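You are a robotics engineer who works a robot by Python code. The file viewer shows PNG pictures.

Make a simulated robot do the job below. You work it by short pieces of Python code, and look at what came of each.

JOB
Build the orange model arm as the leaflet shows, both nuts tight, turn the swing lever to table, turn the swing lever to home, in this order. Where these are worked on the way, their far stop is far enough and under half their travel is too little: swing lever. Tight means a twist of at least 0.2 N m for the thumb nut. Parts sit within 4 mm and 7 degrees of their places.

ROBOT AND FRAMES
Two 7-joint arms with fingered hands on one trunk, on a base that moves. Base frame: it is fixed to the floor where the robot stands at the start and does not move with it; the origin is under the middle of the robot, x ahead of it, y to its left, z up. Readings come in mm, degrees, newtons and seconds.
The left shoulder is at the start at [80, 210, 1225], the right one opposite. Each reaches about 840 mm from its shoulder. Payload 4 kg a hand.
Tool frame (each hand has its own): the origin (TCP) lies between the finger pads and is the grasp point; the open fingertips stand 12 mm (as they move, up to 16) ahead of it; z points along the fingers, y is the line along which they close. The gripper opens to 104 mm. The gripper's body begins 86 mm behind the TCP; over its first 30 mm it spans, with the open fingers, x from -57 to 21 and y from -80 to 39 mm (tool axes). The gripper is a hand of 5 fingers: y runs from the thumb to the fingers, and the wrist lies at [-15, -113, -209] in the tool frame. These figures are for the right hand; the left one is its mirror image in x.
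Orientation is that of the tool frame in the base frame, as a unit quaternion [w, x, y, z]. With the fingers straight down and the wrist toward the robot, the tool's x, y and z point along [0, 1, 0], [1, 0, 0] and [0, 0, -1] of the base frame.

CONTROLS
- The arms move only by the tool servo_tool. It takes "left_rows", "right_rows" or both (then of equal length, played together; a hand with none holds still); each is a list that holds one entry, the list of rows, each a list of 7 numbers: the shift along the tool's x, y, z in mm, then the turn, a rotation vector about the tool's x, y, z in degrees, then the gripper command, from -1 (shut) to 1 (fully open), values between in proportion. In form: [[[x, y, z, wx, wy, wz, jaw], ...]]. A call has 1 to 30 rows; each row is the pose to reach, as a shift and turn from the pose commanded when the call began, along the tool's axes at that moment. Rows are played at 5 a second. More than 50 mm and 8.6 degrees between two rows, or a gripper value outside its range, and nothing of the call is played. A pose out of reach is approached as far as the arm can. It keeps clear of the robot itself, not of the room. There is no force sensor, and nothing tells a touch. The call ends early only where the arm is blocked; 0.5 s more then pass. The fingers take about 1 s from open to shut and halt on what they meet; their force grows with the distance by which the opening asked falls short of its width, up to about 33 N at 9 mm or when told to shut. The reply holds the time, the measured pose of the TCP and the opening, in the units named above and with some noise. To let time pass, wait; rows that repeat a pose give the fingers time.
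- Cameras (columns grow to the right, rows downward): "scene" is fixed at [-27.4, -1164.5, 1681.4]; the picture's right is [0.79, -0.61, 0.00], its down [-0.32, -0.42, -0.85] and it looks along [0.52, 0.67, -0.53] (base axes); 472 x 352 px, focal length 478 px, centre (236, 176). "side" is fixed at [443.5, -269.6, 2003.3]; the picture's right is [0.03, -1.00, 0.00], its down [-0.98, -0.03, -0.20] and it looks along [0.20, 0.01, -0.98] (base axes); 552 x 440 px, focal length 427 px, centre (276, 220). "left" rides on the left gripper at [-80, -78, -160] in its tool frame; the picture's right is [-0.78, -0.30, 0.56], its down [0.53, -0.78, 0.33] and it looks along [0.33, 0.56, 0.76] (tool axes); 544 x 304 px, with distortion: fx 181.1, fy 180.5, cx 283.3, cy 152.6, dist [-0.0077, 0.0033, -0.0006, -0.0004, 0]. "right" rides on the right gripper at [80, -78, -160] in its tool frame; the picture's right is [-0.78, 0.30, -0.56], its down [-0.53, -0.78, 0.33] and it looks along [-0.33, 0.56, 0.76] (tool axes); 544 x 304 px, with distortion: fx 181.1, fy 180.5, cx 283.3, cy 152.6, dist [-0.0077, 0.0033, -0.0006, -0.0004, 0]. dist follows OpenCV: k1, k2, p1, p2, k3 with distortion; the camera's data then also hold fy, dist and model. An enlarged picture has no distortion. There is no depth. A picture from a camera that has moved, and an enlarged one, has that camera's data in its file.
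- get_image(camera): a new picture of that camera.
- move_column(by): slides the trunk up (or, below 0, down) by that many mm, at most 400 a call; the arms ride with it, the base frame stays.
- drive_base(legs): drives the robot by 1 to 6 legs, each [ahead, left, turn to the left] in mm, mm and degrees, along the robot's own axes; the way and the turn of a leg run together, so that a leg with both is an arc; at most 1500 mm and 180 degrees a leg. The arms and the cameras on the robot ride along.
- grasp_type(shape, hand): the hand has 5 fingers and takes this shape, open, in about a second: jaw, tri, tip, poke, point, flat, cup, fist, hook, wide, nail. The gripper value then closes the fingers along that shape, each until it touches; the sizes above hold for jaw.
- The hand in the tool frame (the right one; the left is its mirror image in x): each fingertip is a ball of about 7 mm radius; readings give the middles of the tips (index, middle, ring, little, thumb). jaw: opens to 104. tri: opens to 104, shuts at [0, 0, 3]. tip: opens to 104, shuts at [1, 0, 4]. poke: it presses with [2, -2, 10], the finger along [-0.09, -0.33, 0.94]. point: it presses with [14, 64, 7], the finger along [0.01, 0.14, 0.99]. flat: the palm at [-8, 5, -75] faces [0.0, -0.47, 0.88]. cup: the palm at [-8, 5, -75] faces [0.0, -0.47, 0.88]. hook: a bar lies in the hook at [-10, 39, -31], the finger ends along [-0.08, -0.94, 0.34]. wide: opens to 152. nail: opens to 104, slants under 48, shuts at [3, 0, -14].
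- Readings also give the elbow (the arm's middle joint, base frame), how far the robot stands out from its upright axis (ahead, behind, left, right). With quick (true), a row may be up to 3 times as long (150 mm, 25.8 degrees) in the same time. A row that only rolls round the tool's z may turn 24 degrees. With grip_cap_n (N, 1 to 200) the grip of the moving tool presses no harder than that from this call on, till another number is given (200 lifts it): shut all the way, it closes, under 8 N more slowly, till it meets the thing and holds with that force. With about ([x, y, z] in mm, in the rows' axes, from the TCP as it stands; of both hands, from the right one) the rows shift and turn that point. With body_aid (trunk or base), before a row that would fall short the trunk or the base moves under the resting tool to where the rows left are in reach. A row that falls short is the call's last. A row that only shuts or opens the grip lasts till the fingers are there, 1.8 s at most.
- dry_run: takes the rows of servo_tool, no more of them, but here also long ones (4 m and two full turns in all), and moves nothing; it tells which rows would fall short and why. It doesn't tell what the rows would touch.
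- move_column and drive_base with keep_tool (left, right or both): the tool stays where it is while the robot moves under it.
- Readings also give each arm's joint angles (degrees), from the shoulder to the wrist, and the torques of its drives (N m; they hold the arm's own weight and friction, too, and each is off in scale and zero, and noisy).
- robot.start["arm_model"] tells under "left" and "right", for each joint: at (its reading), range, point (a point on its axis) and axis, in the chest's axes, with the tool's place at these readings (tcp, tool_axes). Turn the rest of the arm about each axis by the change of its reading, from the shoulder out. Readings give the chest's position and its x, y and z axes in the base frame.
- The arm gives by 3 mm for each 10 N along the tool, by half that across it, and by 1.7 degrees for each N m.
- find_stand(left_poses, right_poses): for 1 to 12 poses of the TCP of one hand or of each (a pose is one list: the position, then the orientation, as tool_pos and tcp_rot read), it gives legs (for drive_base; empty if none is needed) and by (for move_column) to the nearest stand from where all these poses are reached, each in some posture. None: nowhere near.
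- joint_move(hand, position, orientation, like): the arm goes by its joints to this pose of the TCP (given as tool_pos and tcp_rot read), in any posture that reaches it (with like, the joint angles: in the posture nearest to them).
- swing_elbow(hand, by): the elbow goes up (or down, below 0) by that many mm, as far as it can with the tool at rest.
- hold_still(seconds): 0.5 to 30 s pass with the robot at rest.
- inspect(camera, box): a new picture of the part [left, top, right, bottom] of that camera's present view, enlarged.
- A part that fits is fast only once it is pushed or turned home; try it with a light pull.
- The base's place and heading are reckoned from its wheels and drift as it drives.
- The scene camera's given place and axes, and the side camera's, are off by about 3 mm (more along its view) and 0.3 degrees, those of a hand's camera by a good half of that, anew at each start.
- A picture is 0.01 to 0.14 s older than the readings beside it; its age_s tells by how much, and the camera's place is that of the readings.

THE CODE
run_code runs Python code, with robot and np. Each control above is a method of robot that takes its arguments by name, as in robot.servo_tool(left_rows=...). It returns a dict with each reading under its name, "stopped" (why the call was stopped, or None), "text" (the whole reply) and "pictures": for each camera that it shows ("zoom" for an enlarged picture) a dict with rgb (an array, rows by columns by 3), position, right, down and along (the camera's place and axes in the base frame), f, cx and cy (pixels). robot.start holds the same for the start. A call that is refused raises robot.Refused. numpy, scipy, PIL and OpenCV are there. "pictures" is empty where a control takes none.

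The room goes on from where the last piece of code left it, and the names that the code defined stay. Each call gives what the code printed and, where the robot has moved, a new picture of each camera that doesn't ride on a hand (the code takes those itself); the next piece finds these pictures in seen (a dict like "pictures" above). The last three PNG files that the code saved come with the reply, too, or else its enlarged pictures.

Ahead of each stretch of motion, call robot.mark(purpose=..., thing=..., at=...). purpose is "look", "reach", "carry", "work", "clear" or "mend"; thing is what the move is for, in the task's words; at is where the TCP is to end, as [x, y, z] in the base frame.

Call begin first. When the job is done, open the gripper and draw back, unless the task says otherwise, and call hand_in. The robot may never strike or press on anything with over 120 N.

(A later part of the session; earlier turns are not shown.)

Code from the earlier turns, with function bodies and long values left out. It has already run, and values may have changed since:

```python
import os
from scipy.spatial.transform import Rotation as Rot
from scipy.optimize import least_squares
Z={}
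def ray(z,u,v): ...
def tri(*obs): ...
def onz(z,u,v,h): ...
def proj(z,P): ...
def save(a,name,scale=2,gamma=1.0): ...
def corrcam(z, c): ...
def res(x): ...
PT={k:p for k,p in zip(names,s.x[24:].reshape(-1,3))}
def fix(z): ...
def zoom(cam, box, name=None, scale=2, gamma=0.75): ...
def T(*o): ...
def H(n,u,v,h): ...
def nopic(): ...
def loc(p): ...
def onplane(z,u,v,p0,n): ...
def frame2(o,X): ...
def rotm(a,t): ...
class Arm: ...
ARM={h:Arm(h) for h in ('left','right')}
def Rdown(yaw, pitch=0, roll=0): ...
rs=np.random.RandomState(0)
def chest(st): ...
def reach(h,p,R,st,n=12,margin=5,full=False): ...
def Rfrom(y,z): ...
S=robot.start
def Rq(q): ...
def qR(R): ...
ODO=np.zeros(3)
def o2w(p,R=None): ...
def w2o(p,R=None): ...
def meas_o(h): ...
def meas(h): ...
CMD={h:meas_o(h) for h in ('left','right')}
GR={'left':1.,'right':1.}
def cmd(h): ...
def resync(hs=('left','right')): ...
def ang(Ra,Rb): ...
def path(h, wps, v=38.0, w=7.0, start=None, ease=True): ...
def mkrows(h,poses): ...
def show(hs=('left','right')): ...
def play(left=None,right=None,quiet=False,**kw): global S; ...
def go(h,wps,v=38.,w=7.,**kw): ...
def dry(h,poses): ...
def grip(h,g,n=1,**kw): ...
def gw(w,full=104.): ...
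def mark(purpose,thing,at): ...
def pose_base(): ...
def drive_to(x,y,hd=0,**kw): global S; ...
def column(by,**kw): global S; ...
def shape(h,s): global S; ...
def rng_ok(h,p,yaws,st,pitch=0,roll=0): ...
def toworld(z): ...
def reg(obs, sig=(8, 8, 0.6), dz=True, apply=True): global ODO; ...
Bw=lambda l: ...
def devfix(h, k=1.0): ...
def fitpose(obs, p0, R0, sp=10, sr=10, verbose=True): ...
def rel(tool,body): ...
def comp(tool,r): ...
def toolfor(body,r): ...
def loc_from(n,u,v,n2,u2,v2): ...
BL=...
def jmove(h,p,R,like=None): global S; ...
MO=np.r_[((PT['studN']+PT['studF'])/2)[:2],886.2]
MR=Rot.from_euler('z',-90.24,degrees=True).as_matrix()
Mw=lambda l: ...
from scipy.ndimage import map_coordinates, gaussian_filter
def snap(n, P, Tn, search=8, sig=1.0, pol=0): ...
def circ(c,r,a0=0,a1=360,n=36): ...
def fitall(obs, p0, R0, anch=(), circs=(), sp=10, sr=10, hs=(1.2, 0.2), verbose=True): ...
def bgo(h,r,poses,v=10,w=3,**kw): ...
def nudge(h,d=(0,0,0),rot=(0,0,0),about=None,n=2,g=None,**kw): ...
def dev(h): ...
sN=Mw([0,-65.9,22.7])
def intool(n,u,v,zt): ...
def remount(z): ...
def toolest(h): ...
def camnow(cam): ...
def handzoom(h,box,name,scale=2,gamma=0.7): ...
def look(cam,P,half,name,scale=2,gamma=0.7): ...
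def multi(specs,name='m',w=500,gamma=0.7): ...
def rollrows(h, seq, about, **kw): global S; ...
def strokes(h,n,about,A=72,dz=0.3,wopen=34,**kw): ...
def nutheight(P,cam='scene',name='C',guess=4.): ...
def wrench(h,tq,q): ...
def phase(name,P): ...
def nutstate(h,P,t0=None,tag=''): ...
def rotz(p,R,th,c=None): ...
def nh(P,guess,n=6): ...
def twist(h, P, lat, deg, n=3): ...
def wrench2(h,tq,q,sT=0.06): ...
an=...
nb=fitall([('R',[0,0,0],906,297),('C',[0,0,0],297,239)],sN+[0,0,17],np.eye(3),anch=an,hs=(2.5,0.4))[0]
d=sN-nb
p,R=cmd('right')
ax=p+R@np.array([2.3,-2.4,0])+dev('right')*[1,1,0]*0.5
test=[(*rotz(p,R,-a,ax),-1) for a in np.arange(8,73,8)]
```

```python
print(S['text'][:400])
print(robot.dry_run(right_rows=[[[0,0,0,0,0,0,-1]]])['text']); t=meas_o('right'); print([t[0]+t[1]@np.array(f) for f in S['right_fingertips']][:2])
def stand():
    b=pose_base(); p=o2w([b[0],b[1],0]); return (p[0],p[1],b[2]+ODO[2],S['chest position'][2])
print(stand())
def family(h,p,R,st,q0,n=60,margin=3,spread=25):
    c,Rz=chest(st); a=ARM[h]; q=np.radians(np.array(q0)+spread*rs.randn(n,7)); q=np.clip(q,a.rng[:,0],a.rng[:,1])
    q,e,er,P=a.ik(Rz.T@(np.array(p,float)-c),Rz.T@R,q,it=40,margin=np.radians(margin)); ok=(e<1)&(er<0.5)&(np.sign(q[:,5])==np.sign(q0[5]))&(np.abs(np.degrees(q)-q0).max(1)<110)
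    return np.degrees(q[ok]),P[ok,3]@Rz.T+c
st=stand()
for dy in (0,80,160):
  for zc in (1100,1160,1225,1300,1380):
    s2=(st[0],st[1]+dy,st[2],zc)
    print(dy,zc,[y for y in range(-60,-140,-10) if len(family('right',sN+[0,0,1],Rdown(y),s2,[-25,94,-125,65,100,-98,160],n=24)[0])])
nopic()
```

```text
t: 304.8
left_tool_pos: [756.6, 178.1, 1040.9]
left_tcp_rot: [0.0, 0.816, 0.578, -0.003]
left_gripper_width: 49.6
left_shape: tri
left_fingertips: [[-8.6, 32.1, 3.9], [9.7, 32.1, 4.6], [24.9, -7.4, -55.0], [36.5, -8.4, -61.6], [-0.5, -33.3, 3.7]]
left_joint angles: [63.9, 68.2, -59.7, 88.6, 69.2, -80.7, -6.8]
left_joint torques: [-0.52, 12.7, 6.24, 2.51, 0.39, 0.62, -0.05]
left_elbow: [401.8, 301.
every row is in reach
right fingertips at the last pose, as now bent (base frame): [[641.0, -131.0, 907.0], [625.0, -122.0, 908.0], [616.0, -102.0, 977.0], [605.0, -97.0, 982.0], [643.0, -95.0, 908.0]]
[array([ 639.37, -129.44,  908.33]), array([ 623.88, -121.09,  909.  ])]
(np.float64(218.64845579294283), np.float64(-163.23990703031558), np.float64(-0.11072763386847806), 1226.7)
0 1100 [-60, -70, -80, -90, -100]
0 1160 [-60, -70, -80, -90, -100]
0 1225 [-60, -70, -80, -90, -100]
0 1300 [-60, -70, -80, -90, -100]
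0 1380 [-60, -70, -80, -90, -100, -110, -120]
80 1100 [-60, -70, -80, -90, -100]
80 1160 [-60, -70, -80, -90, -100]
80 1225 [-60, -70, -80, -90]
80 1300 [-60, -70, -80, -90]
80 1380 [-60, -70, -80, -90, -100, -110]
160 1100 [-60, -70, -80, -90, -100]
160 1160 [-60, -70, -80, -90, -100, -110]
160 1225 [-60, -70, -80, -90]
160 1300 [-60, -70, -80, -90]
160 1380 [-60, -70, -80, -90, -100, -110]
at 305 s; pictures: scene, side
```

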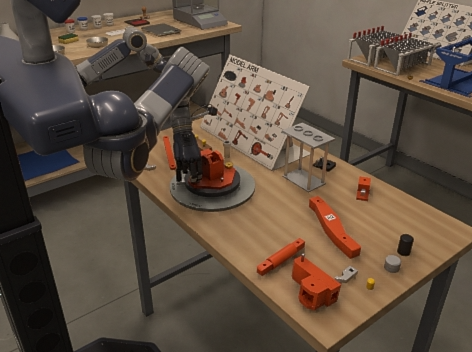

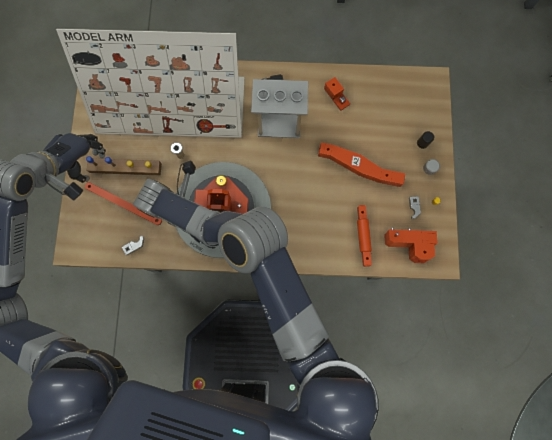

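```python
pm,Rm=meas('right'); CMD['right']=w2o(pm-[0,0,1.6],Rdown(-112))
AX=np.array([638.4,-116.5,sN[2]]); NCr=np.array([0.3,0.8,0])
def at_nut(yaw,z=910.3): R=Rdown(yaw); p=AX-R@NCr; p[2]=z; return p,R
go_=gw(33)
play(right=[(*cmd('right'),go_)]+[(*at_nut(y),go_) for y in np.linspace(-104,-59,7)])
print(S['right_fingertips'])
multi([('scene',sN+[0,0,0],25,'C'),('right',sN+[0,0,7],60,'R')],w=500)
```

```text
right at [ 639.06 -116.08  910.6 ] dev [ 1.33 -0.11  0.3 ] rot [-0.11 -0.03  1.8 ] w 32.5 q [ -22.  100. -127.   76.   92.  -90.  152.] el [ 580. -277. 1286.]
[[8.8, 23.1, 4.7], [-9.5, 22.8, 4.0], [-24.8, -7.2, -54.6], [-36.3, -8.4, -61.3], [-0.2, -24.9, 2.6]]
at 308 s; pictures: scene, side, m.png
```

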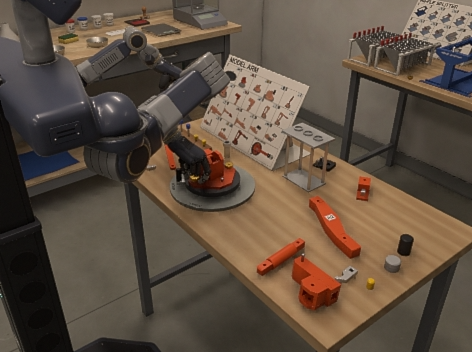

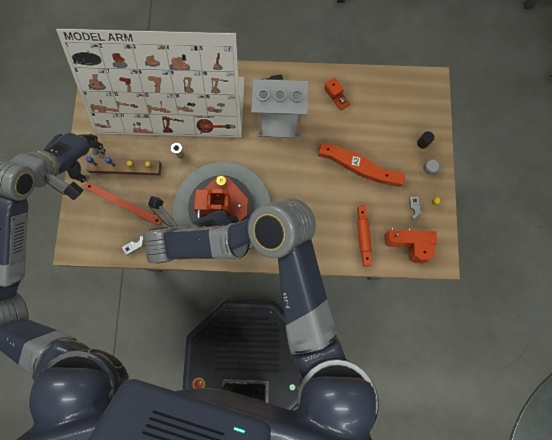

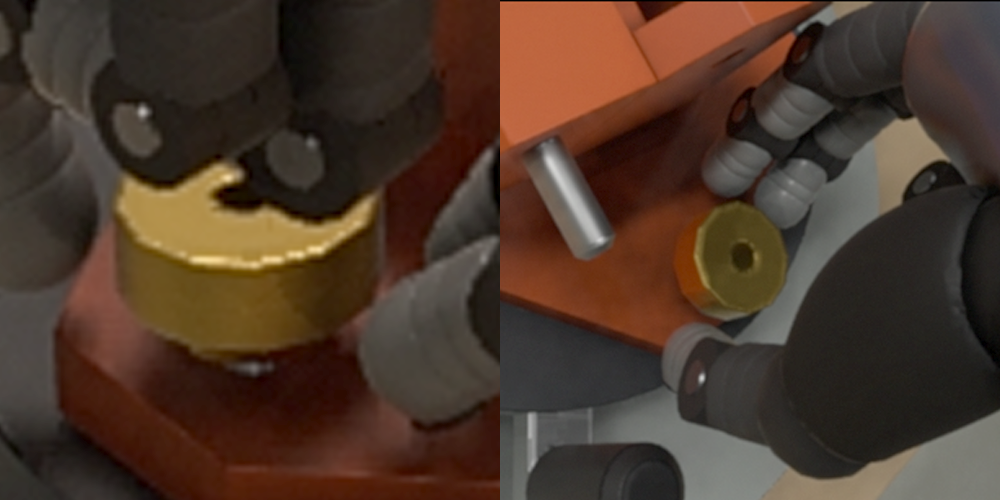

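```python
p,R=cmd('right'); CMD['right']=w2o(p+[0.8,0,0.2],Rdown(-57.2))
def rimheight():
    multi([('scene',sN,25,'C')],name='n0'); a=gaussian_filter(Z['C']['rgb'][...,1].astype(float),2)[:,205:290].mean(1); os.remove('n0.png')
    g=-np.gradient(a)[235:340]; i=g.argmax(); w=g*(g>0.5*g[i])*(np.abs(np.arange(len(g))-i)<10); return round(float((w@np.arange(len(g)))/w.sum()+235)/8.4,2)
def strokes2(h,n,about,A=48,wopen=33,**kw):
    go_=gw(wopen); rollrows(h,[(0,0,-1),(0,A/2,-1),(0,A,-1),(0,A,go_),(0,A/2,go_),(0,0,go_)]*n,about,**kw)
play(right=[(*at_nut(-58,909.8),gw(33))],quiet=True)
hs=[rimheight()]; t0_=S['t']
for k in range(2):
    strokes2('right',5,NCr,grip_cap_n=12); hs.append(rimheight()); show(['right'])
print(hs,S['t']-t0_)
multi([('scene',sN+[0,0,0],25,'C'),('right',sN+[0,0,7],60,'R')],w=500)
```

```text
right at [ 637.84 -117.07  909.2 ] dev [ 0.12 -1.09 -0.6 ] rot [-0.03  0.11  0.18] w 33.2 q [ -22.  100. -127.   76.   92.  -90.  152.] el [ 578. -278. 1287.]
right at [ 636.84 -117.35  910.4 ] dev [-0.88 -1.37  0.6 ] rot [0.16 0.28 0.07] w 31.9 q [ -22.  100. -128.   76.   93.  -89.  152.] el [ 575. -278. 1287.]
[31.66, 32.01, 32.56] 32.80000000000001
at 341 s; pictures: scene, side, m.png
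```

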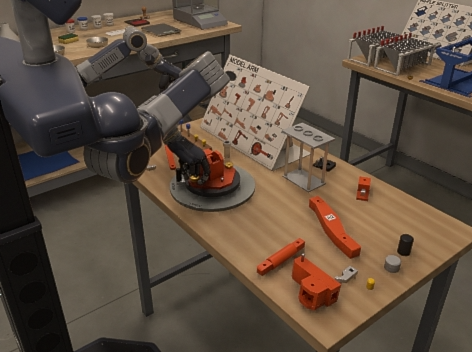

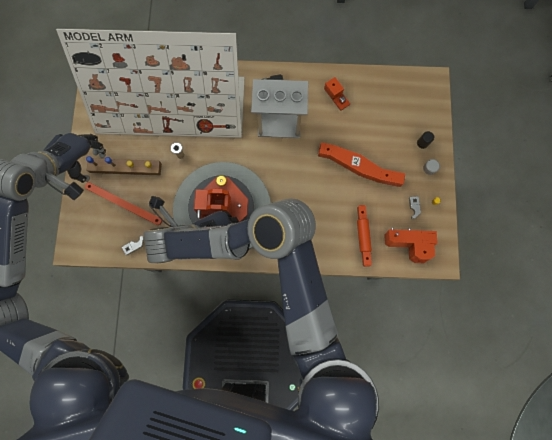

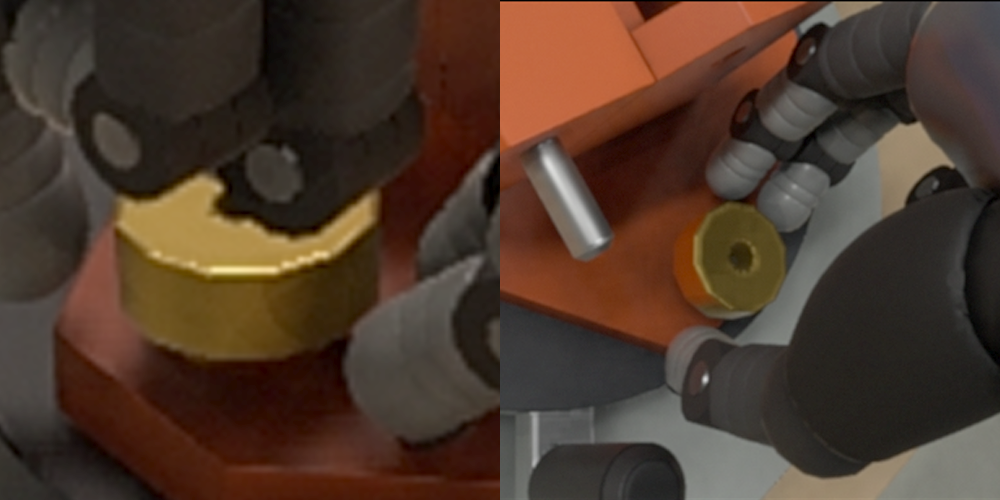

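```python
def strokes3(h,n,about,A=48,wopen=33,**kw):
    go_=gw(wopen); rollrows(h,[(0,0,-1),(0,A/2,-1),(0,A-1,-1),(0,A,-1),(0,A,go_),(0,A/2,go_),(0,0,go_)]*n,about,**kw)
t0_=S['t']
for k in range(3):
    strokes3('right',4,(0.3,-1.2),grip_cap_n=14); hs.append(rimheight())
show(['right']); print(hs,S['t']-t0_)
multi([('scene',sN+[0,0,0],25,'C'),('right',sN+[0,0,7],60,'R')],w=400)
```

```text
right at [ 637.93 -118.07  909.6 ] dev [ 0.21 -2.09 -0.2 ] rot [-0.28  0.16 -0.04] w 33.3 q [ -23.  101. -129.   76.   93.  -89.  152.] el [ 575. -275. 1292.]
[31.66, 32.01, 32.56, 33.1, 33.68, 33.98] 43.10000000000002
at 384 s; pictures: scene, side, m.png
```

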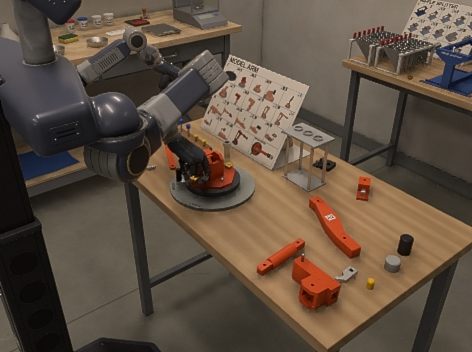

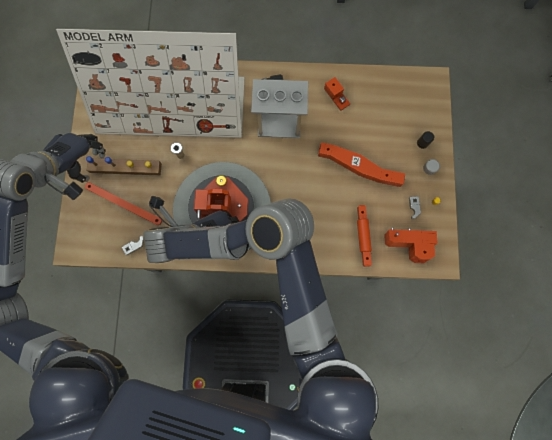

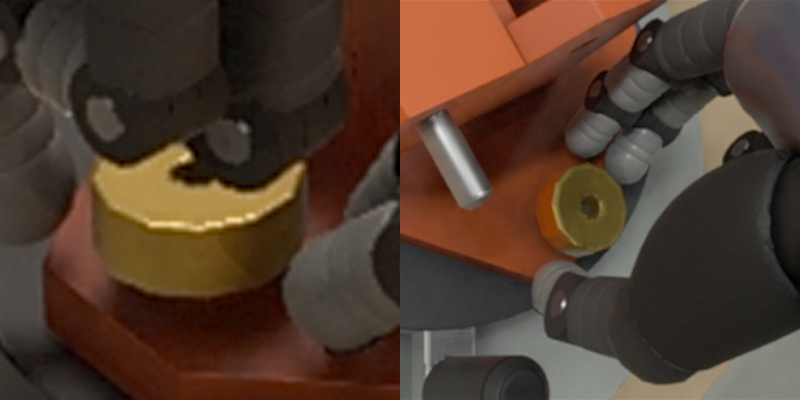

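```python
for k in range(4):
    strokes3('right',4 if k<3 else 3,(0.3,-1.2)); hs.append(rimheight())
    if hs[-1]-hs[0]>4.05: break
show(['right']); print(hs)
multi([('scene',sN+[0,0,0],25,'C'),('right',sN+[0,0,2.4],25,'R')],w=500)
```

```text
right at [ 637.64 -117.46  911.1 ] dev [-0.08 -1.48  1.3 ] rot [ 0.13  0.39 -0.29] w 32.8 q [ -22.  100. -127.   76.   92.  -89.  152.] el [ 578. -278. 1289.]
[31.66, 32.01, 32.56, 33.1, 33.68, 33.98, 34.34, 34.71, 35.17, 35.48]
at 436 s; pictures: scene, side, m.png
```

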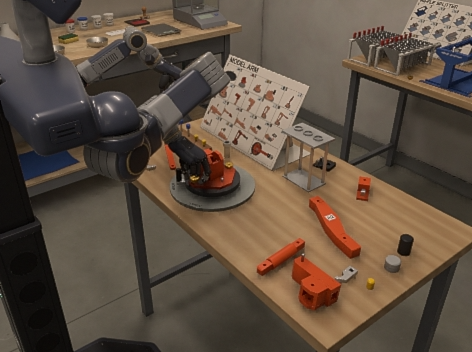

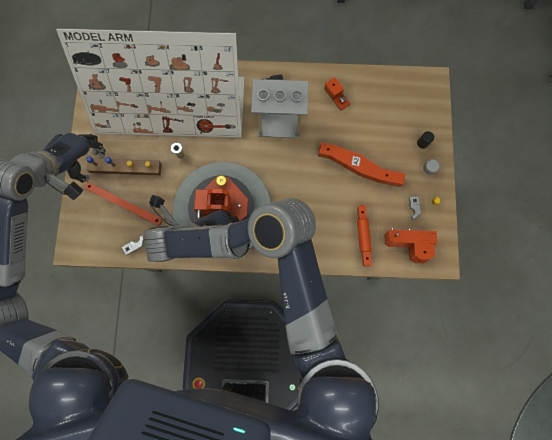

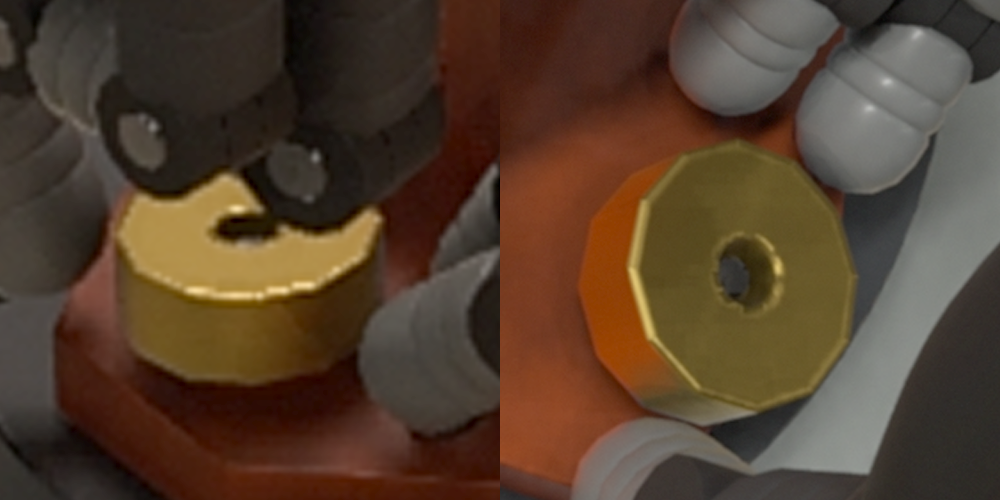

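```python
def firm(h,about,A=48):
    rollrows(h,[(0,0,-1),(0,A/3,-1),(0,2*A/3,-1),(0,A,-1)],about,grip_cap_n=28)
    t1=np.array(S[h+'_joint torques']); tips=[S[h+'_fingertips'][i] for i in (0,1,4)]; d=dev(h)
    rollrows(h,[(0,0,gw(34))],about); t2=np.array(S[h+'_joint torques'])
    w=wrench2(h,t1-t2,S[h+'_joint angles']); print('wrench',w[0],w[1],'tips',tips,'dev',d)
    rollrows(h,[(0,-A/2,gw(34)),(0,-A,gw(34))],about); print(rimheight()); return w[0][5]
for k in range(3):
    Tq=firm('right',(0.3,-4.))
    multi([('right',sN+[0,0,2.4],25,'R')],name='m%d'%k,w=360)
    if Tq>0.33: break
```

```text
wrench [-1.14  1.77 -0.61  0.   -0.01  0.04] [0.58 0.06] tips [[8.5, 15.2, 4.8], [-9.2, 11.1, 3.0], [-1.0, -18.1, 2.0]] dev [ 0.58 -0.54 -0.7 ]
35.53
wrench [-2.58  3.36 -0.94 -0.01  0.01  0.13] [0.64 0.06] tips [[10.1, 14.3, 4.4], [-8.4, 12.9, 3.0], [-1.6, -16.5, 1.6]] dev [ 2.89 -0.27 -0.3 ]
35.59
wrench [-3.09  2.87 -0.97 -0.   -0.    0.11] [0.65 0.06] tips [[10.9, 14.3, 4.3], [-9.9, 10.1, 2.2], [-1.7, -16.6, 1.8]] dev [0.2  0.77 0.  ]
35.59
at 450 s; pictures: scene, side, m0.png, m1.png, m2.png
```

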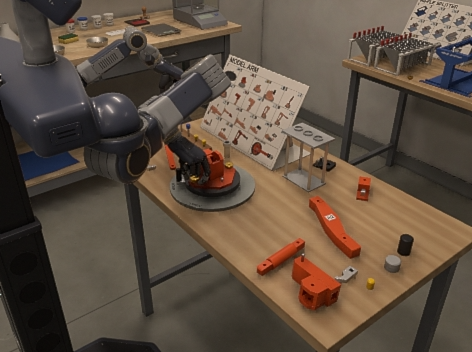

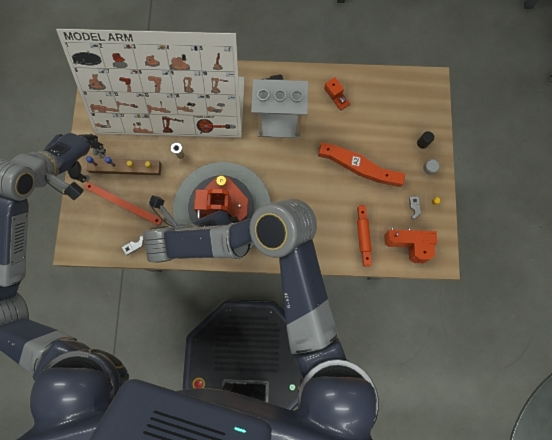

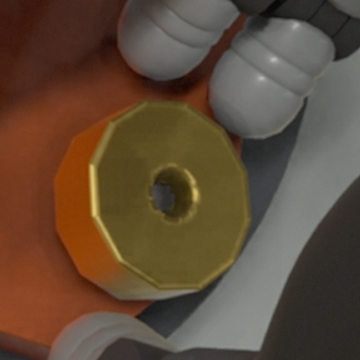

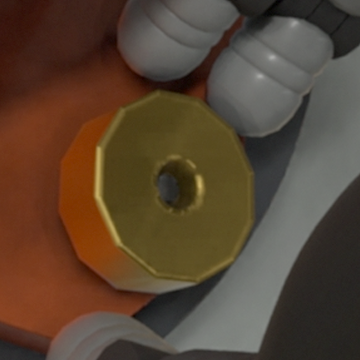

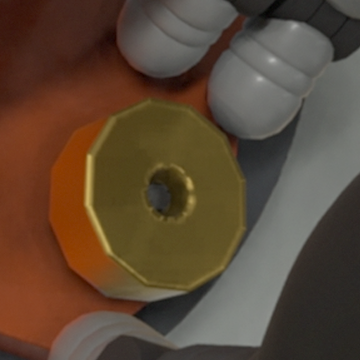

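```python
def phase2(name,P):
    z=Z[name]; a=gaussian_filter(z['rgb'].astype(float),(1.2,1.2,0)); y=a[...,1]/(a[...,0]+8)-a[...,2]/(a[...,1]+8)
    th=np.radians(np.arange(0,360,2.)); P=np.array(P,float)
    for it in range(2):
        rr=np.arange(10.5,16,0.05) if it==0 else np.arange(11.8,14.5,0.04); out=[]
        for t in th:
            q=proj(z,P+np.c_[rr*np.cos(t),rr*np.sin(t),0*rr])-0.5; f=map_coordinates(y,[q[:,1],q[:,0]],order=1); out.append(rr[np.gradient(f).argmin()])
        out=np.array(out); A=np.c_[np.ones_like(th),np.cos(th),np.sin(th),np.cos(2*th),np.sin(2*th),np.cos(12*th),np.sin(12*th)]
        c=least_squares(lambda c:A@c-out,np.r_[13,np.zeros(6)],loss='cauchy',f_scale=0.2).x; P=P+[c[1],c[2],0]
    return round(np.degrees(np.arctan2(c[6],c[5]))/12%30,1),round(np.hypot(c[5],c[6]),2)
PNn=sN+[0,0,2.4]
multi([('right',PNn,25,'R')],name='m0',w=360); print(phase2('R',PNn))
NCr=np.array([-3.5,0.8,0]); play(right=[(*at_nut(-62,909.8),gw(33))],quiet=True)
for k in range(2):
    Tq=firm('right',NCr,45)
    multi([('right',PNn,25,'R')],name='m%d'%(k+1),w=360); print(phase2('R',PNn))
    if Tq>0.33: break
```

```text
(np.float64(7.9), np.float64(0.17))
wrench [-5.99  4.33 -1.2  -0.01  0.01  0.27] [0.75 0.07] tips [[8.4, 8.5, 3.3], [-10.2, 17.6, 4.0], [-7.7, -16.0, 2.0]] dev [ 2.57 -0.   -1.1 ]
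35.49
(np.float64(25.2), np.float64(0.2))
wrench [-4.19  3.48 -1.22 -0.   -0.    0.22] [0.69 0.06] tips [[9.6, 9.9, 2.0], [-11.4, 17.3, 3.8], [-7.1, -15.9, 1.5]] dev [ 2.28  1.1  -0.6 ]
35.49
(np.float64(25.3), np.float64(0.17))
at 460 s; pictures: scene, side, m0.png, m1.png, m2.png
```

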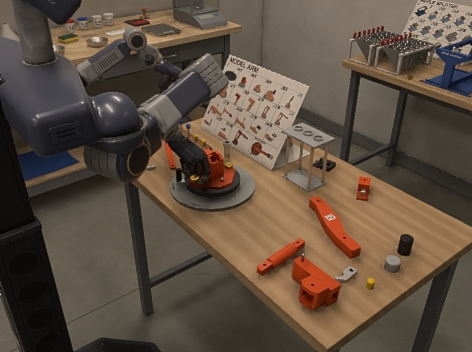

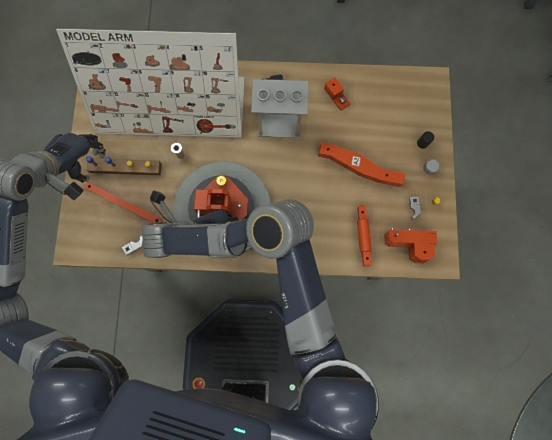

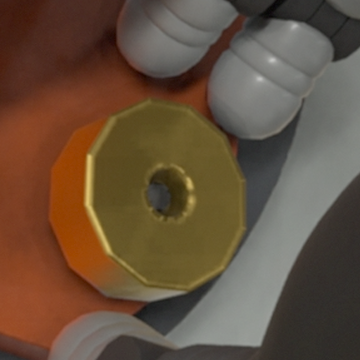

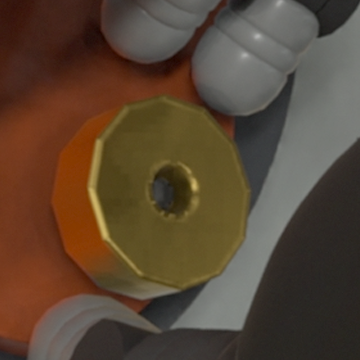

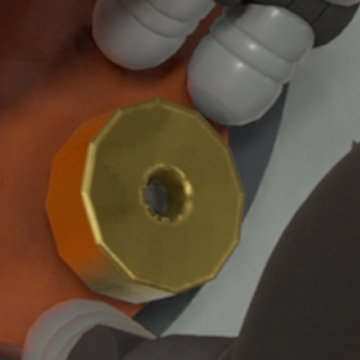

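```python
NCr=np.array([-6.0,0.8,0]); play(right=[(*at_nut(-63,909.8),gw(32))],quiet=True)
p,R=cmd('right'); print(dry('right',[(*rotz(p,R,-a,AX),-1) for a in np.arange(6,49,6)])[:150])
rollrows('right',[(0,0,-1),(0,12,-1),(0,24,-1),(0,35,-1),(0,46,-1)],NCr,grip_cap_n=200); show(['right'])
t1=np.array(S['right_joint torques']); print(S['right_fingertips'])
rollrows('right',[(0,0,gw(36))],NCr); t2=np.array(S['right_joint torques']); print(wrench2('right',t1-t2,S['right_joint angles']))
rollrows('right',[(-2,-20,gw(36)),(-6,-38,gw(36))],NCr)
multi([('right',PNn,25,'R')],name='m0',w=360); print(phase2('R',PNn))
```

```text
every row is in reach
right fingertips at the last pose, as now bent (base frame): [[646.0, -139.0, 905.0], [629.0, -133.0, 905.0], [625.0, -100.0, 96
right at [ 650.49 -121.05  909.3 ] dev [ 6.16 -3.35 -0.5 ] rot [-0.27 -0.19 -0.  ] w 12.1 q [ -29.   97. -140.   48.  127.  -98.  173.] el [ 563. -239. 1278.]
[[6.4, 1.0, 0.7], [-10.8, 16.9, 3.8], [-24.4, -6.1, -64.0], [-35.8, -7.1, -68.8], [3.8, -8.1, 0.2]]
(array([-12.61,  -1.9 ,  -0.38,   0.  ,  -0.  ,   0.12]), array([1.01, 0.09]), array([-0.38, -0.27, -0.08, -0.44, -0.01, -0.02, -0.  ]))
Traceback (most recent call last):
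  File "code82", line 7, in <module>
    rollrows('right',[(-2,-20,gw(36)),(-6,-38,gw(36))],NCr)
    ~~~~~~~~^^^^^^^^^^^^^^^^^^^^^^^^^^^^^^^^^^^^^^^^^^^^^^^
  File "code46", line 7, in rollrows
    S=robot.servo_tool(**{h+'_rows':[[[0.,0.,float(dz),0.,0.,float(a),float(g)] for dz,a,g in seq]]},about=[float(v) for v in ab],**kw)
Refused: row 1 steps farther than a row can; nothing moved
at 464 s; pictures: scene, side
```

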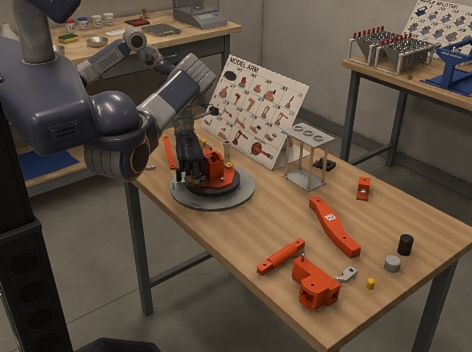

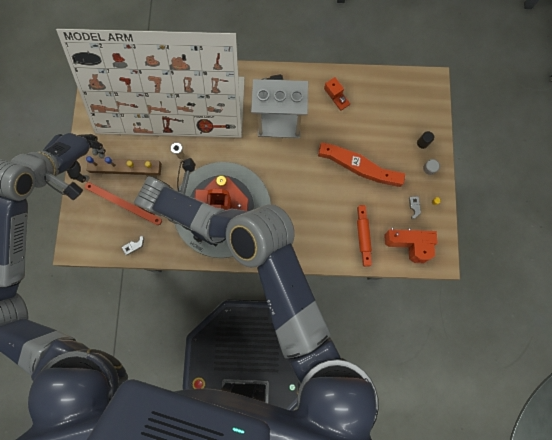

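```python
NCr=np.array([-3.5,0.8,0])
play(right=[(*at_nut(y,909.8),gw(35)) for y in np.linspace(-102,-61,6)])
multi([('right',PNn,25,'R'),('scene',MO+[-30,0,20],80,'C')],name='m0',w=500); print(phase2('R',PNn),proj(Z['C'],np.array([PT['lever'],Mw([52,0,21])])))
```

```text
right at [ 641.58 -114.72  909.2 ] dev [ 0.5  -0.62 -0.6 ] rot [ 0.08  0.14 -0.38] w 34.9 q [ -23.   99. -127.   73.   94.  -91.  153.] el [ 577. -274. 1282.]
(np.float64(17.3), np.float64(0.17)) [[500.25 188.52]
 [921.78 285.1 ]]
at 466 s; pictures: scene, side, m0.png
```

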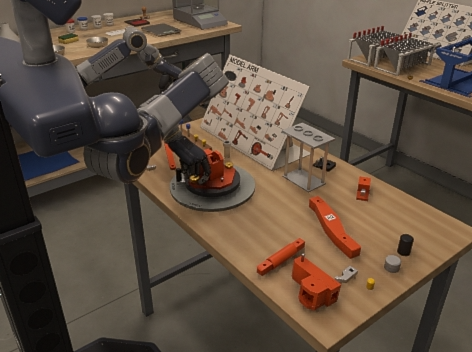

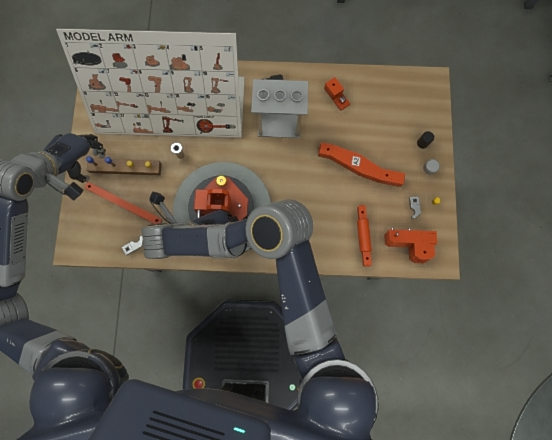

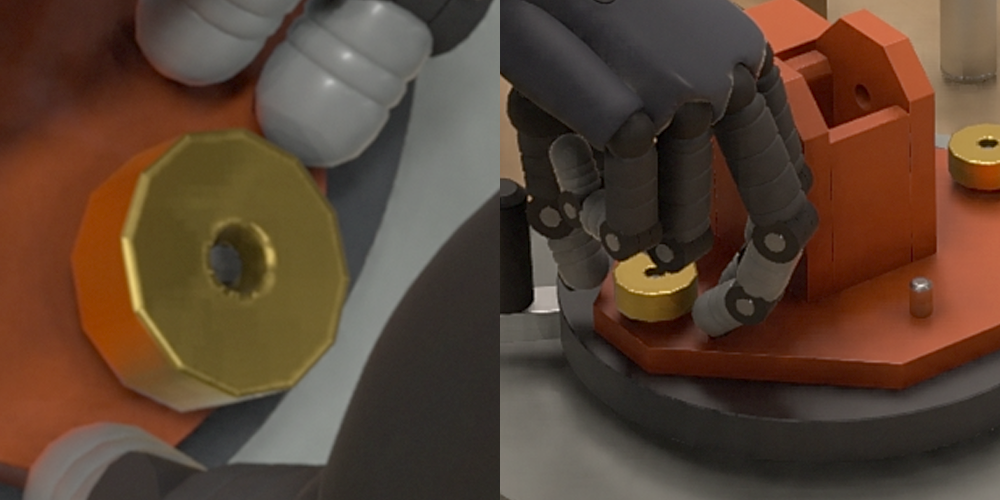

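```python
MOT=np.array([916.6,-678.8,899.2])
A2o=np.array([808.0,-567.05,865.75]); a=np.radians(79.63); A2Z=np.array([np.cos(a),np.sin(a),0]); A2Y=np.array([0,0,-1.]); A2X=np.cross(A2Y,A2Z); A2R=np.array([A2X,A2Y,A2Z]).T; print(A2X)
A2f=(Mw([0,0,59.8]),MR)
def a2grip(roll,sg=1,Zt=86):
    t=np.radians(13.7); y=np.array([np.cos(t),0,-np.sin(t)])*sg; R=Rfrom(y,[0,1,0])@Rot.from_euler('y',roll,degrees=True).as_matrix()
    return np.array([21.2+(Zt-86)*0.243,-3,Zt]),R
def dryl(h,wps):
    r=robot.dry_run(**{h+'_rows':[mkrows(h,[(np.array(p,float),R,GR[h]) for p,R in wps])]}); return r['text'].split('\n')[0]
p,R=cmd('right')
w=[(p+[0,0,60],R),([700,-400,1000],Rdown(-40)),(MOT+[0,0,40],Rdown(-30)),(MOT-[0,0,9],Rdown(-30))]
print(dryl('right',w))
w2=[(p+[0,0,60],R),([703,-170,980],Rdown(0)),([703,-170,935],Rdown(0)),([750,-300,1000],Rdown(0))]
for roll in (0,-25,-45):
    g=a2grip(roll); pk=comp((A2o,A2R),g); pl=comp(A2f,g)
    print(roll,pk[1][:,2],pl[1][:,2],dryl('right',w2+[pk,(pk[0]+[0,0,150],pk[1]),(pl[0]+[0,-100,110],pl[1]),(pl[0]+[0,0,85],pl[1]),pl]))
nopic()
```

```text
[ 0.98 -0.18  0.  ]
every row is in reach
0 [ 0.  0. -1.] [ 1. -0.  0.] right hand would fall short: row 9 (row 9: joint 7 at its end (1 is at the shoulder); short by 25.0 mm and 0.0 degrees; another posture of the arm reaches the last pose; with body_aid the robot looks for a place from which the rows are in reach)
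-25 [-0.17 -0.39 -0.91] [ 0.91  0.1  -0.41] right hand would fall short: row 7, 8, 9 (row 7: joint 6, 7 at its end (1 is at the shoulder); short by 69.0 mm and 24.0 degrees; another posture of the arm reaches the last pose; with body_aid the robot looks for a place from which the rows are in reach)
-45 [-0.29 -0.65 -0.71] [ 0.71  0.16 -0.69] right hand would fall short: row 7, 8, 9 (row 7: joint 6, 7 at its end (1 is at the shoulder); short by 39.0 mm and 14.0 degrees; another posture of the arm reaches the last pose; with body_aid the robot looks for a place from which the rows are in reach)
at 466 s; pictures: scene, side
```

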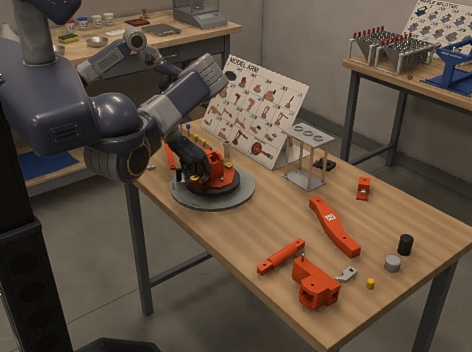

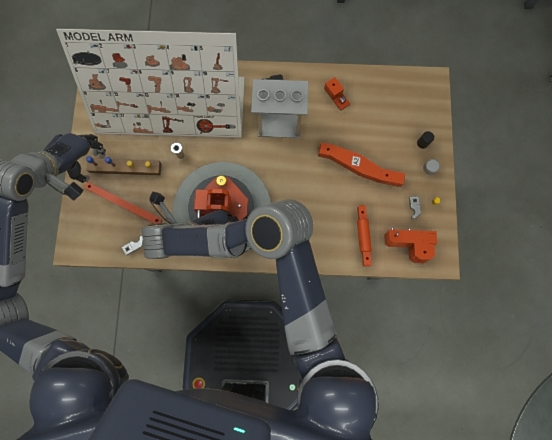

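```python
R1=Rdown(-28); mark('reach','black motor',MOT-[0,0,9])
p,R=cmd('right')
pr=path('right',[(p+[-5,0,30],R,gw(38),14),(p+[-8,-15,85],Rdown(-56),gw(42)),([740,-420,1010],Rdown(-35),gw(55)),(MOT+[-15,10,60],R1,gw(58)),(MOT+[0,0,32],R1,gw(56),20)])
print(dry('right',pr)[:80]); play(right=pr)
multi([('right',MOT,60,'R'),('scene',MOT+[0,0,10],60,'C'),('side',MOT+[0,0,10],60,'S')],w=450)
```

```text
every row is in reach
right fingertips at the last pose, as now bent (base frame
right at [ 914.16 -683.03  930.2 ] dev [-2.44 -4.23 -1.  ] rot [ 0.04  0.16 -0.39] w 56.7 q [ 39.  82. -92.  24.  78. -46.  18.] el [ 522. -580. 1186.]
at 471 s; pictures: scene, side, m.png
```

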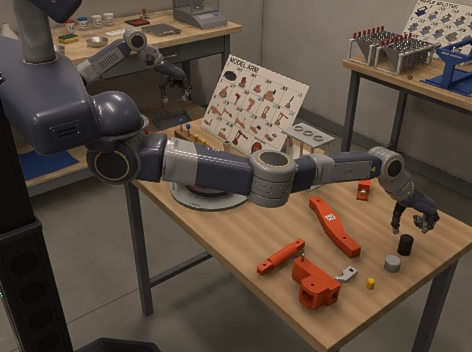

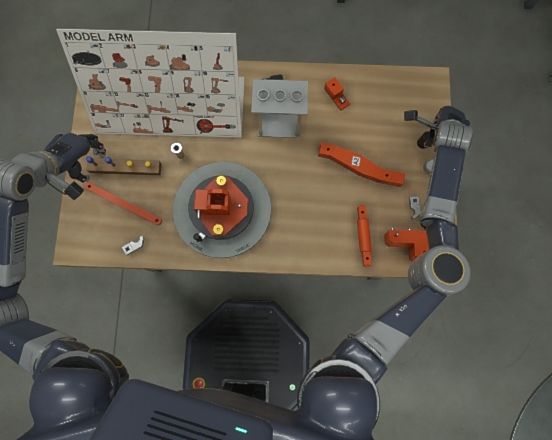

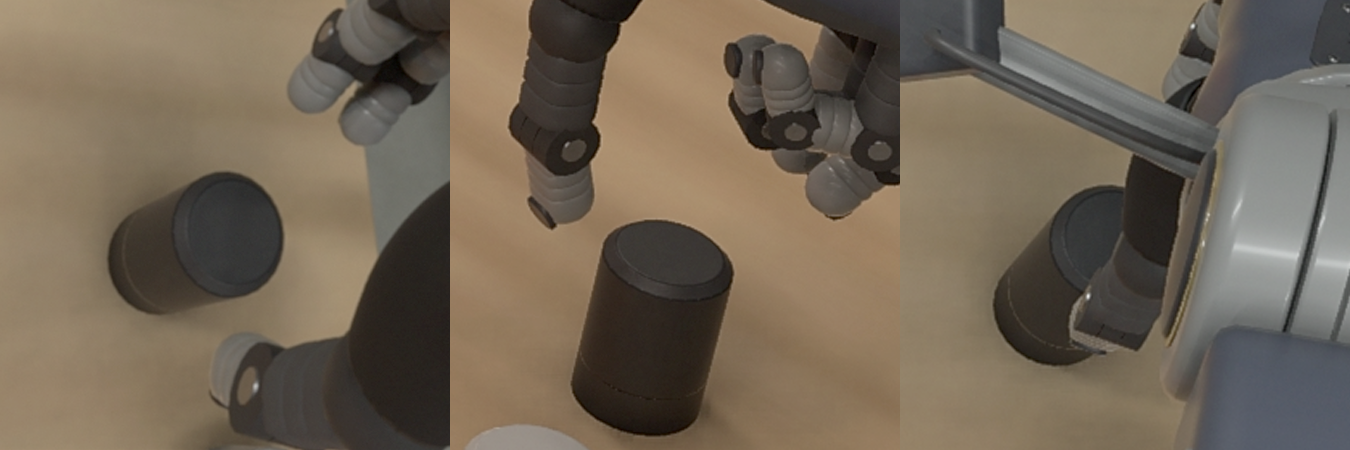

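```python
import re, ast
def truecmd(h,L=1500.):
    out=[]
    for d in ([0,0,0],[L,0,0],[0,L,0],[0,0,L]):
        t=robot.dry_run(**{h+'_rows':[[[*map(float,d),0,0,0,float(GR[h])]]]})['text']; out.append(np.array(ast.literal_eval(re.search(r'frame\): (\[\[.*?\]\])',t).group(1))))
    M=np.array([(o-out[0]).mean(0)/L for o in out[1:]]).T; U,_,Vt=np.linalg.svd(M); R=U@Vt
    p=np.mean([(o-(np.array(S[h+'_fingertips'])+d)@R.T).mean(0) for o,d in zip(out,np.array([[0,0,0],[L,0,0],[0,L,0],[0,0,L]]))],0)
    return p,R
for h in ('right','left'):
  for k in range(2):
    p,R=truecmd(h); print(h,p-CMD[h][0],np.degrees(Rot.from_matrix(R@CMD[h][1].T).as_rotvec()),'meas-true',meas_o(h)[0]-p,np.degrees(Rot.from_matrix(meas_o(h)[1]@R.T).as_rotvec()))
nopic()
```

```text
right [-2.33 -2.31 -2.06] [ 0.09  0.17 -0.27] meas-true [-0.05 -1.96  1.06] [-0.05 -0.01 -0.12]
right [-2.33 -2.31 -2.06] [ 0.09  0.17 -0.27] meas-true [-0.05 -1.96  1.06] [-0.05 -0.01 -0.12]
left [ 0.01 -0.18  0.32] [ 0.  0. -0.] meas-true [1.3  0.42 0.88] [-0.04  0.25 -0.19]
left [ 0.01 -0.18  0.32] [ 0.  0. -0.] meas-true [1.3  0.42 0.88] [-0.04  0.25 -0.19]
at 471 s; pictures: scene, side
```

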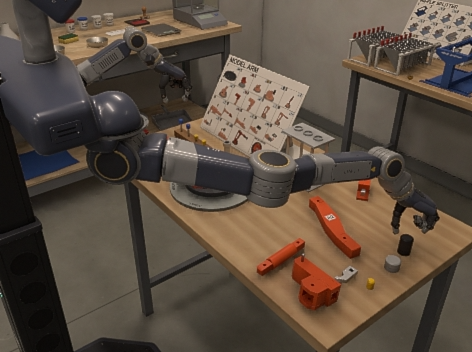

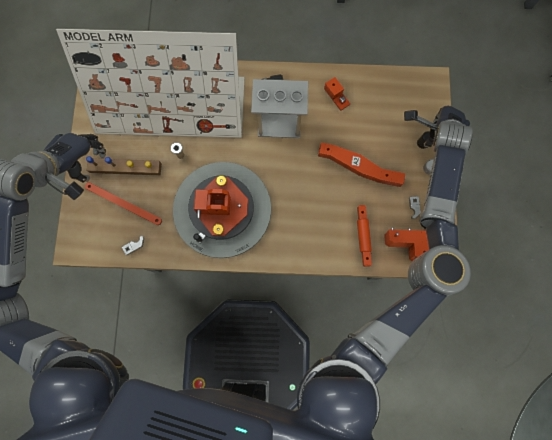

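```python
def resync(hs=('left','right')):
    for h in hs: CMD[h]=truecmd(h)
CMD['right']=truecmd('right')
z=Z['R']; z['tool_o']=toolest('right'); remount(z)
m=onz(z,231,234,899.2); print(m, onz(Z['C'],669,253,899.2))
g=np.array([m[0],m[1],890.])-R1[:,1]*0.6
go('right',[(g+[0,0,22],R1,gw(50)),(g,R1,gw(45))],v=16)
grip('right',-1,grip_cap_n=18,quiet=True); print(S['right_fingertips'],S['right_gripper_width'])
multi([('right',MOT,35,'R0')],name='m0',w=400)
PEG=Mw([52,0,21.3]); mark('carry','black motor',PEG+[0,0,28])
R2=Rdown(0); tp=PEG+[0,0,39+6]-R2[:,1]*0.6
pr=path('right',[(g+[-4,4,45],R1,None,20),([800,-450,1000],Rdown(-12)),(tp+[0,-50,28],R2),(tp+[0,-8,8],R2,None,22),(tp,R2,None,9)])
print(dry('right',pr)[:80]); play(right=pr)
multi([('right',PEG+[0,0,30],60,'R'),('scene',PEG+[0,0,25],45,'C'),('side',PEG+[0,0,25],45,'S')],w=500)
```

```text
[ 914.14 -679.38  899.2 ] [ 917.33 -678.65  899.2 ]
right at [ 914.02 -678.93  890.3 ] dev [0.41 0.17 0.3 ] rot [0.02 0.41 0.12] w 43.3 q [ 37.  78. -90.  18.  77. -42.  14.] el [ 523. -563. 1162.]
[[10.5, 18.8, 4.0], [-7.9, 19.4, 3.8], [-25.2, -6.8, -60.1], [-36.5, -6.7, -66.3], [-0.6, -21.7, 3.4]] 24.8
every row is in reach
right fingertips at the last pose, as now bent (base frame
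right at [ 704.2  -170.11  951.3 ] dev [ 1.49 -0.57 -1.2 ] rot [-0.16  0.16 -0.  ] w 23.5 q [  16.   90. -103.  101.   49.  -77.   93.] el [ 584. -476. 1225.]
at 479 s; pictures: scene, side, m0.png, m.png
```

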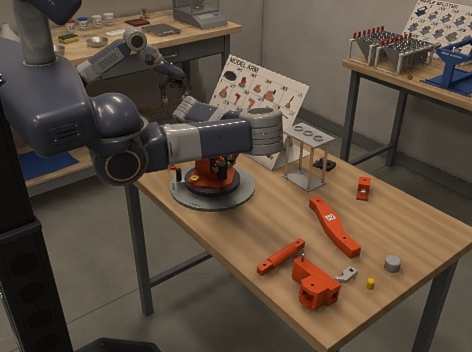

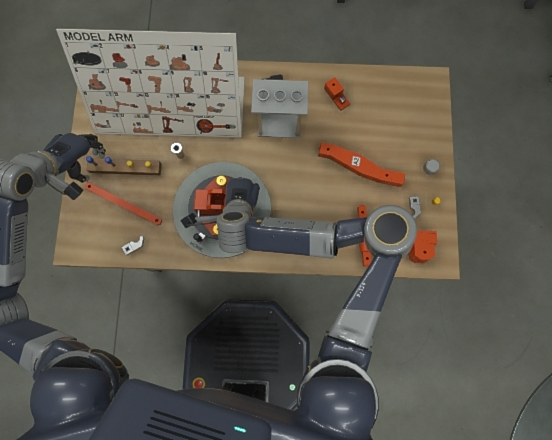

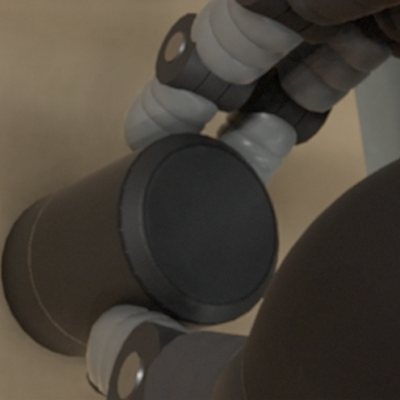

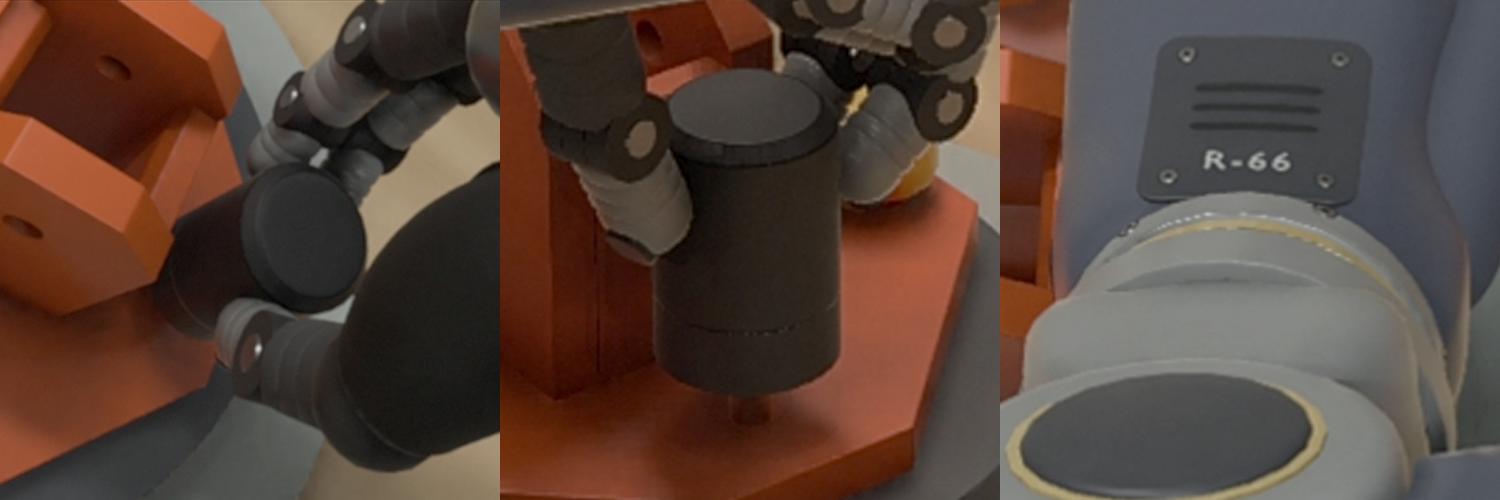

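```python
def fitall(obs,p0,R0,anch=(),circs=(),cyl=(),lines=(),sp=10,sr=10,hs=(1.8,0.3),verbose=True):
    # obs: (pic, local point,u,v); anch: (pic, world point,u,v); cyl: (pic, local point, local dir, radius,u,v) silhouette points (radius 0: point on an edge)
    allo=list(obs)+list(anch)+list(circs)+list(cyl)
    hp=sorted(set(o[0] for o in allo if Z[o[0]]['cam'] in('left','right'))); hk=sorted(set(Z[n]['cam'] for n in hp))
    def rr(x):
        R=Rot.from_rotvec(np.radians(x[3:6])).as_matrix()@R0; r=[]
        zz={n:corrcam(Z[n],x[6+6*hk.index(Z[n]['cam']):][:6]) for n in hp}
        for n,l,u,v in obs:
            z=zz.get(n,Z[n]); P=p0+x[:3]+R@np.array(l,float); d=(P-z['position'])@z['along']; r+=list((proj(z,P)-[u,v])*d/(z['f']*z['s'])/0.4)
        for n,l,a,rad,u,v in cyl:
            c,d=ray(zz.get(n,Z[n]),u,v); nn=np.cross(d,R@np.array(a,float)); e=(c-p0-x[:3]-R@np.array(l,float))@nn/np.linalg.norm(nn); r.append(((abs(e)-rad) if rad else e)/0.4)
        for n,P,u,v in anch:
            z=zz.get(n,Z[n]); P=np.array(P); d=(P-z['position'])@z['along']; r+=list((proj(z,P)-[u,v])*d/(z['f']*z['s'])/0.4)
        for n,c,rad,u,v in circs:
            z=zz.get(n,Z[n]); r.append((np.linalg.norm(onz(z,u,v,c[2])-c)-rad)/0.5)
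        pr=[x[:3]/sp,x[3:6]/sr]+[x[6+6*i:12+6*i]/np.repeat(hs,3) for i in range(len(hk))]
        return np.r_[r,np.concatenate(pr)]
    s=least_squares(rr,np.zeros(6+6*len(hk)),loss='soft_l1'); x=s.x
    if verbose: print('fit shift',x[:3],'rot',x[3:6],'sd',np.sqrt(np.diag(np.linalg.inv(s.jac.T@s.jac)))[:6],'\n cams',hk,x[6:],'\n res',np.round(rr(x)[:-len(x)]*0.4,1))
    return p0+x[:3],Rot.from_rotvec(np.radians(x[3:6])).as_matrix()@R0
an=[('R',Mw([26,-25.3,69]),156,279),('R',Mw([26,25.3,69]),242,93),('R',Mw([0,15.6,59.8]),114,68),('R',Mw([0,-25.3,59.8]),23,226),('R',Mw([26,-25.2,9.4]),62,317)]
zc=[0,0,1]; o3=[0,0,0]
bm=fitall([('R',[0,0,48.2],311,233),('C',[0,0,48.2],744,107)],PEG+[0,0,6],np.eye(3),anch=an,cyl=[('C',o3,zc,16.7,655,280),('C',o3,zc,16.7,655,350),('C',o3,zc,16.7,838,150),('C',o3,zc,16.7,840,340),('R',o3,zc,16.7,185,215),('R',o3,zc,16.7,240,185),('R',o3,zc,16.7,210,339)],sr=3)
print(proj(Z['C'],Mw([52,0,12])))
nopic()
```

```text
fit shift [-1.64 -1.21  0.91] rot [-0.99  0.37 -0.  ] sd [0.32 0.4  0.61 0.64 0.54 3.  ] 
 cams ['right'] [-0.03  0.2  -2.48  0.02 -0.33 -0.09] 
 res [ 0.4 -0.2 -0.2  0.3 -0.2  0.2  0.1 -0.1 -0.2 -0.1 -0.2 -0.1  0.3 -0.1 -1.9  0.1  0.4  0.7  0.2 -1.3 -0. ]
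[752.45 410.89]
at 479 s; pictures: none, as the robot has not moved
```

```python
def correct(h,body,target,k=1.0,n=2,**kw):
    # move the held body from its measured pose to the target pose, relative to the present command
    rv=np.degrees(Rot.from_matrix(target[1]@body[1].T).as_rotvec())
    nudge(h,target[0]-body[0],rv*k,about=body[0],n=n,**kw)
def force(h,t0): return meas(h)[1]@wrench2(h,np.array(S[h+'_joint torques'])-t0,S[h+'_joint angles'],sT=0.3)[0][:3]
correct('right',bm,(PEG+[0,0,2],np.eye(3)),quiet=True); t0=np.array(S['right_joint torques'])
nudge('right',(0,0,-7),n=2); print(force('right',t0))
if dev('right')[2]<2.5:
    nudge('right',(0,0,-12),n=3); print(force('right',t0))
multi([('scene',PEG+[0,0,10],45,'C'),('right',PEG+[0,0,25],60,'R')],w=500); print(proj(Z['C'],Mw([52,0,9.4+48.2])))
```

```text
right at [ 703.11 -169.5   941.3 ] dev [-1.   -0.51  0.69] rot [-0.02  0.36  0.16] w 23.5 q [  17.   89. -104.  101.   47.  -75.   95.] el [ 584. -477. 1222.]
[-0.24 -0.39 -0.89]
right at [ 704.03 -167.91  934.1 ] dev [-0.08  1.08  5.49] rot [ 0.14 -0.28 -0.  ] w 24.2 q [  16.   87. -105.  100.   46.  -74.   95.] el [ 586. -477. 1216.]
[  1.7    2.35 -14.75]
[248.09 124.57]
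at 482 s; pictures: scene, side, m.png
```

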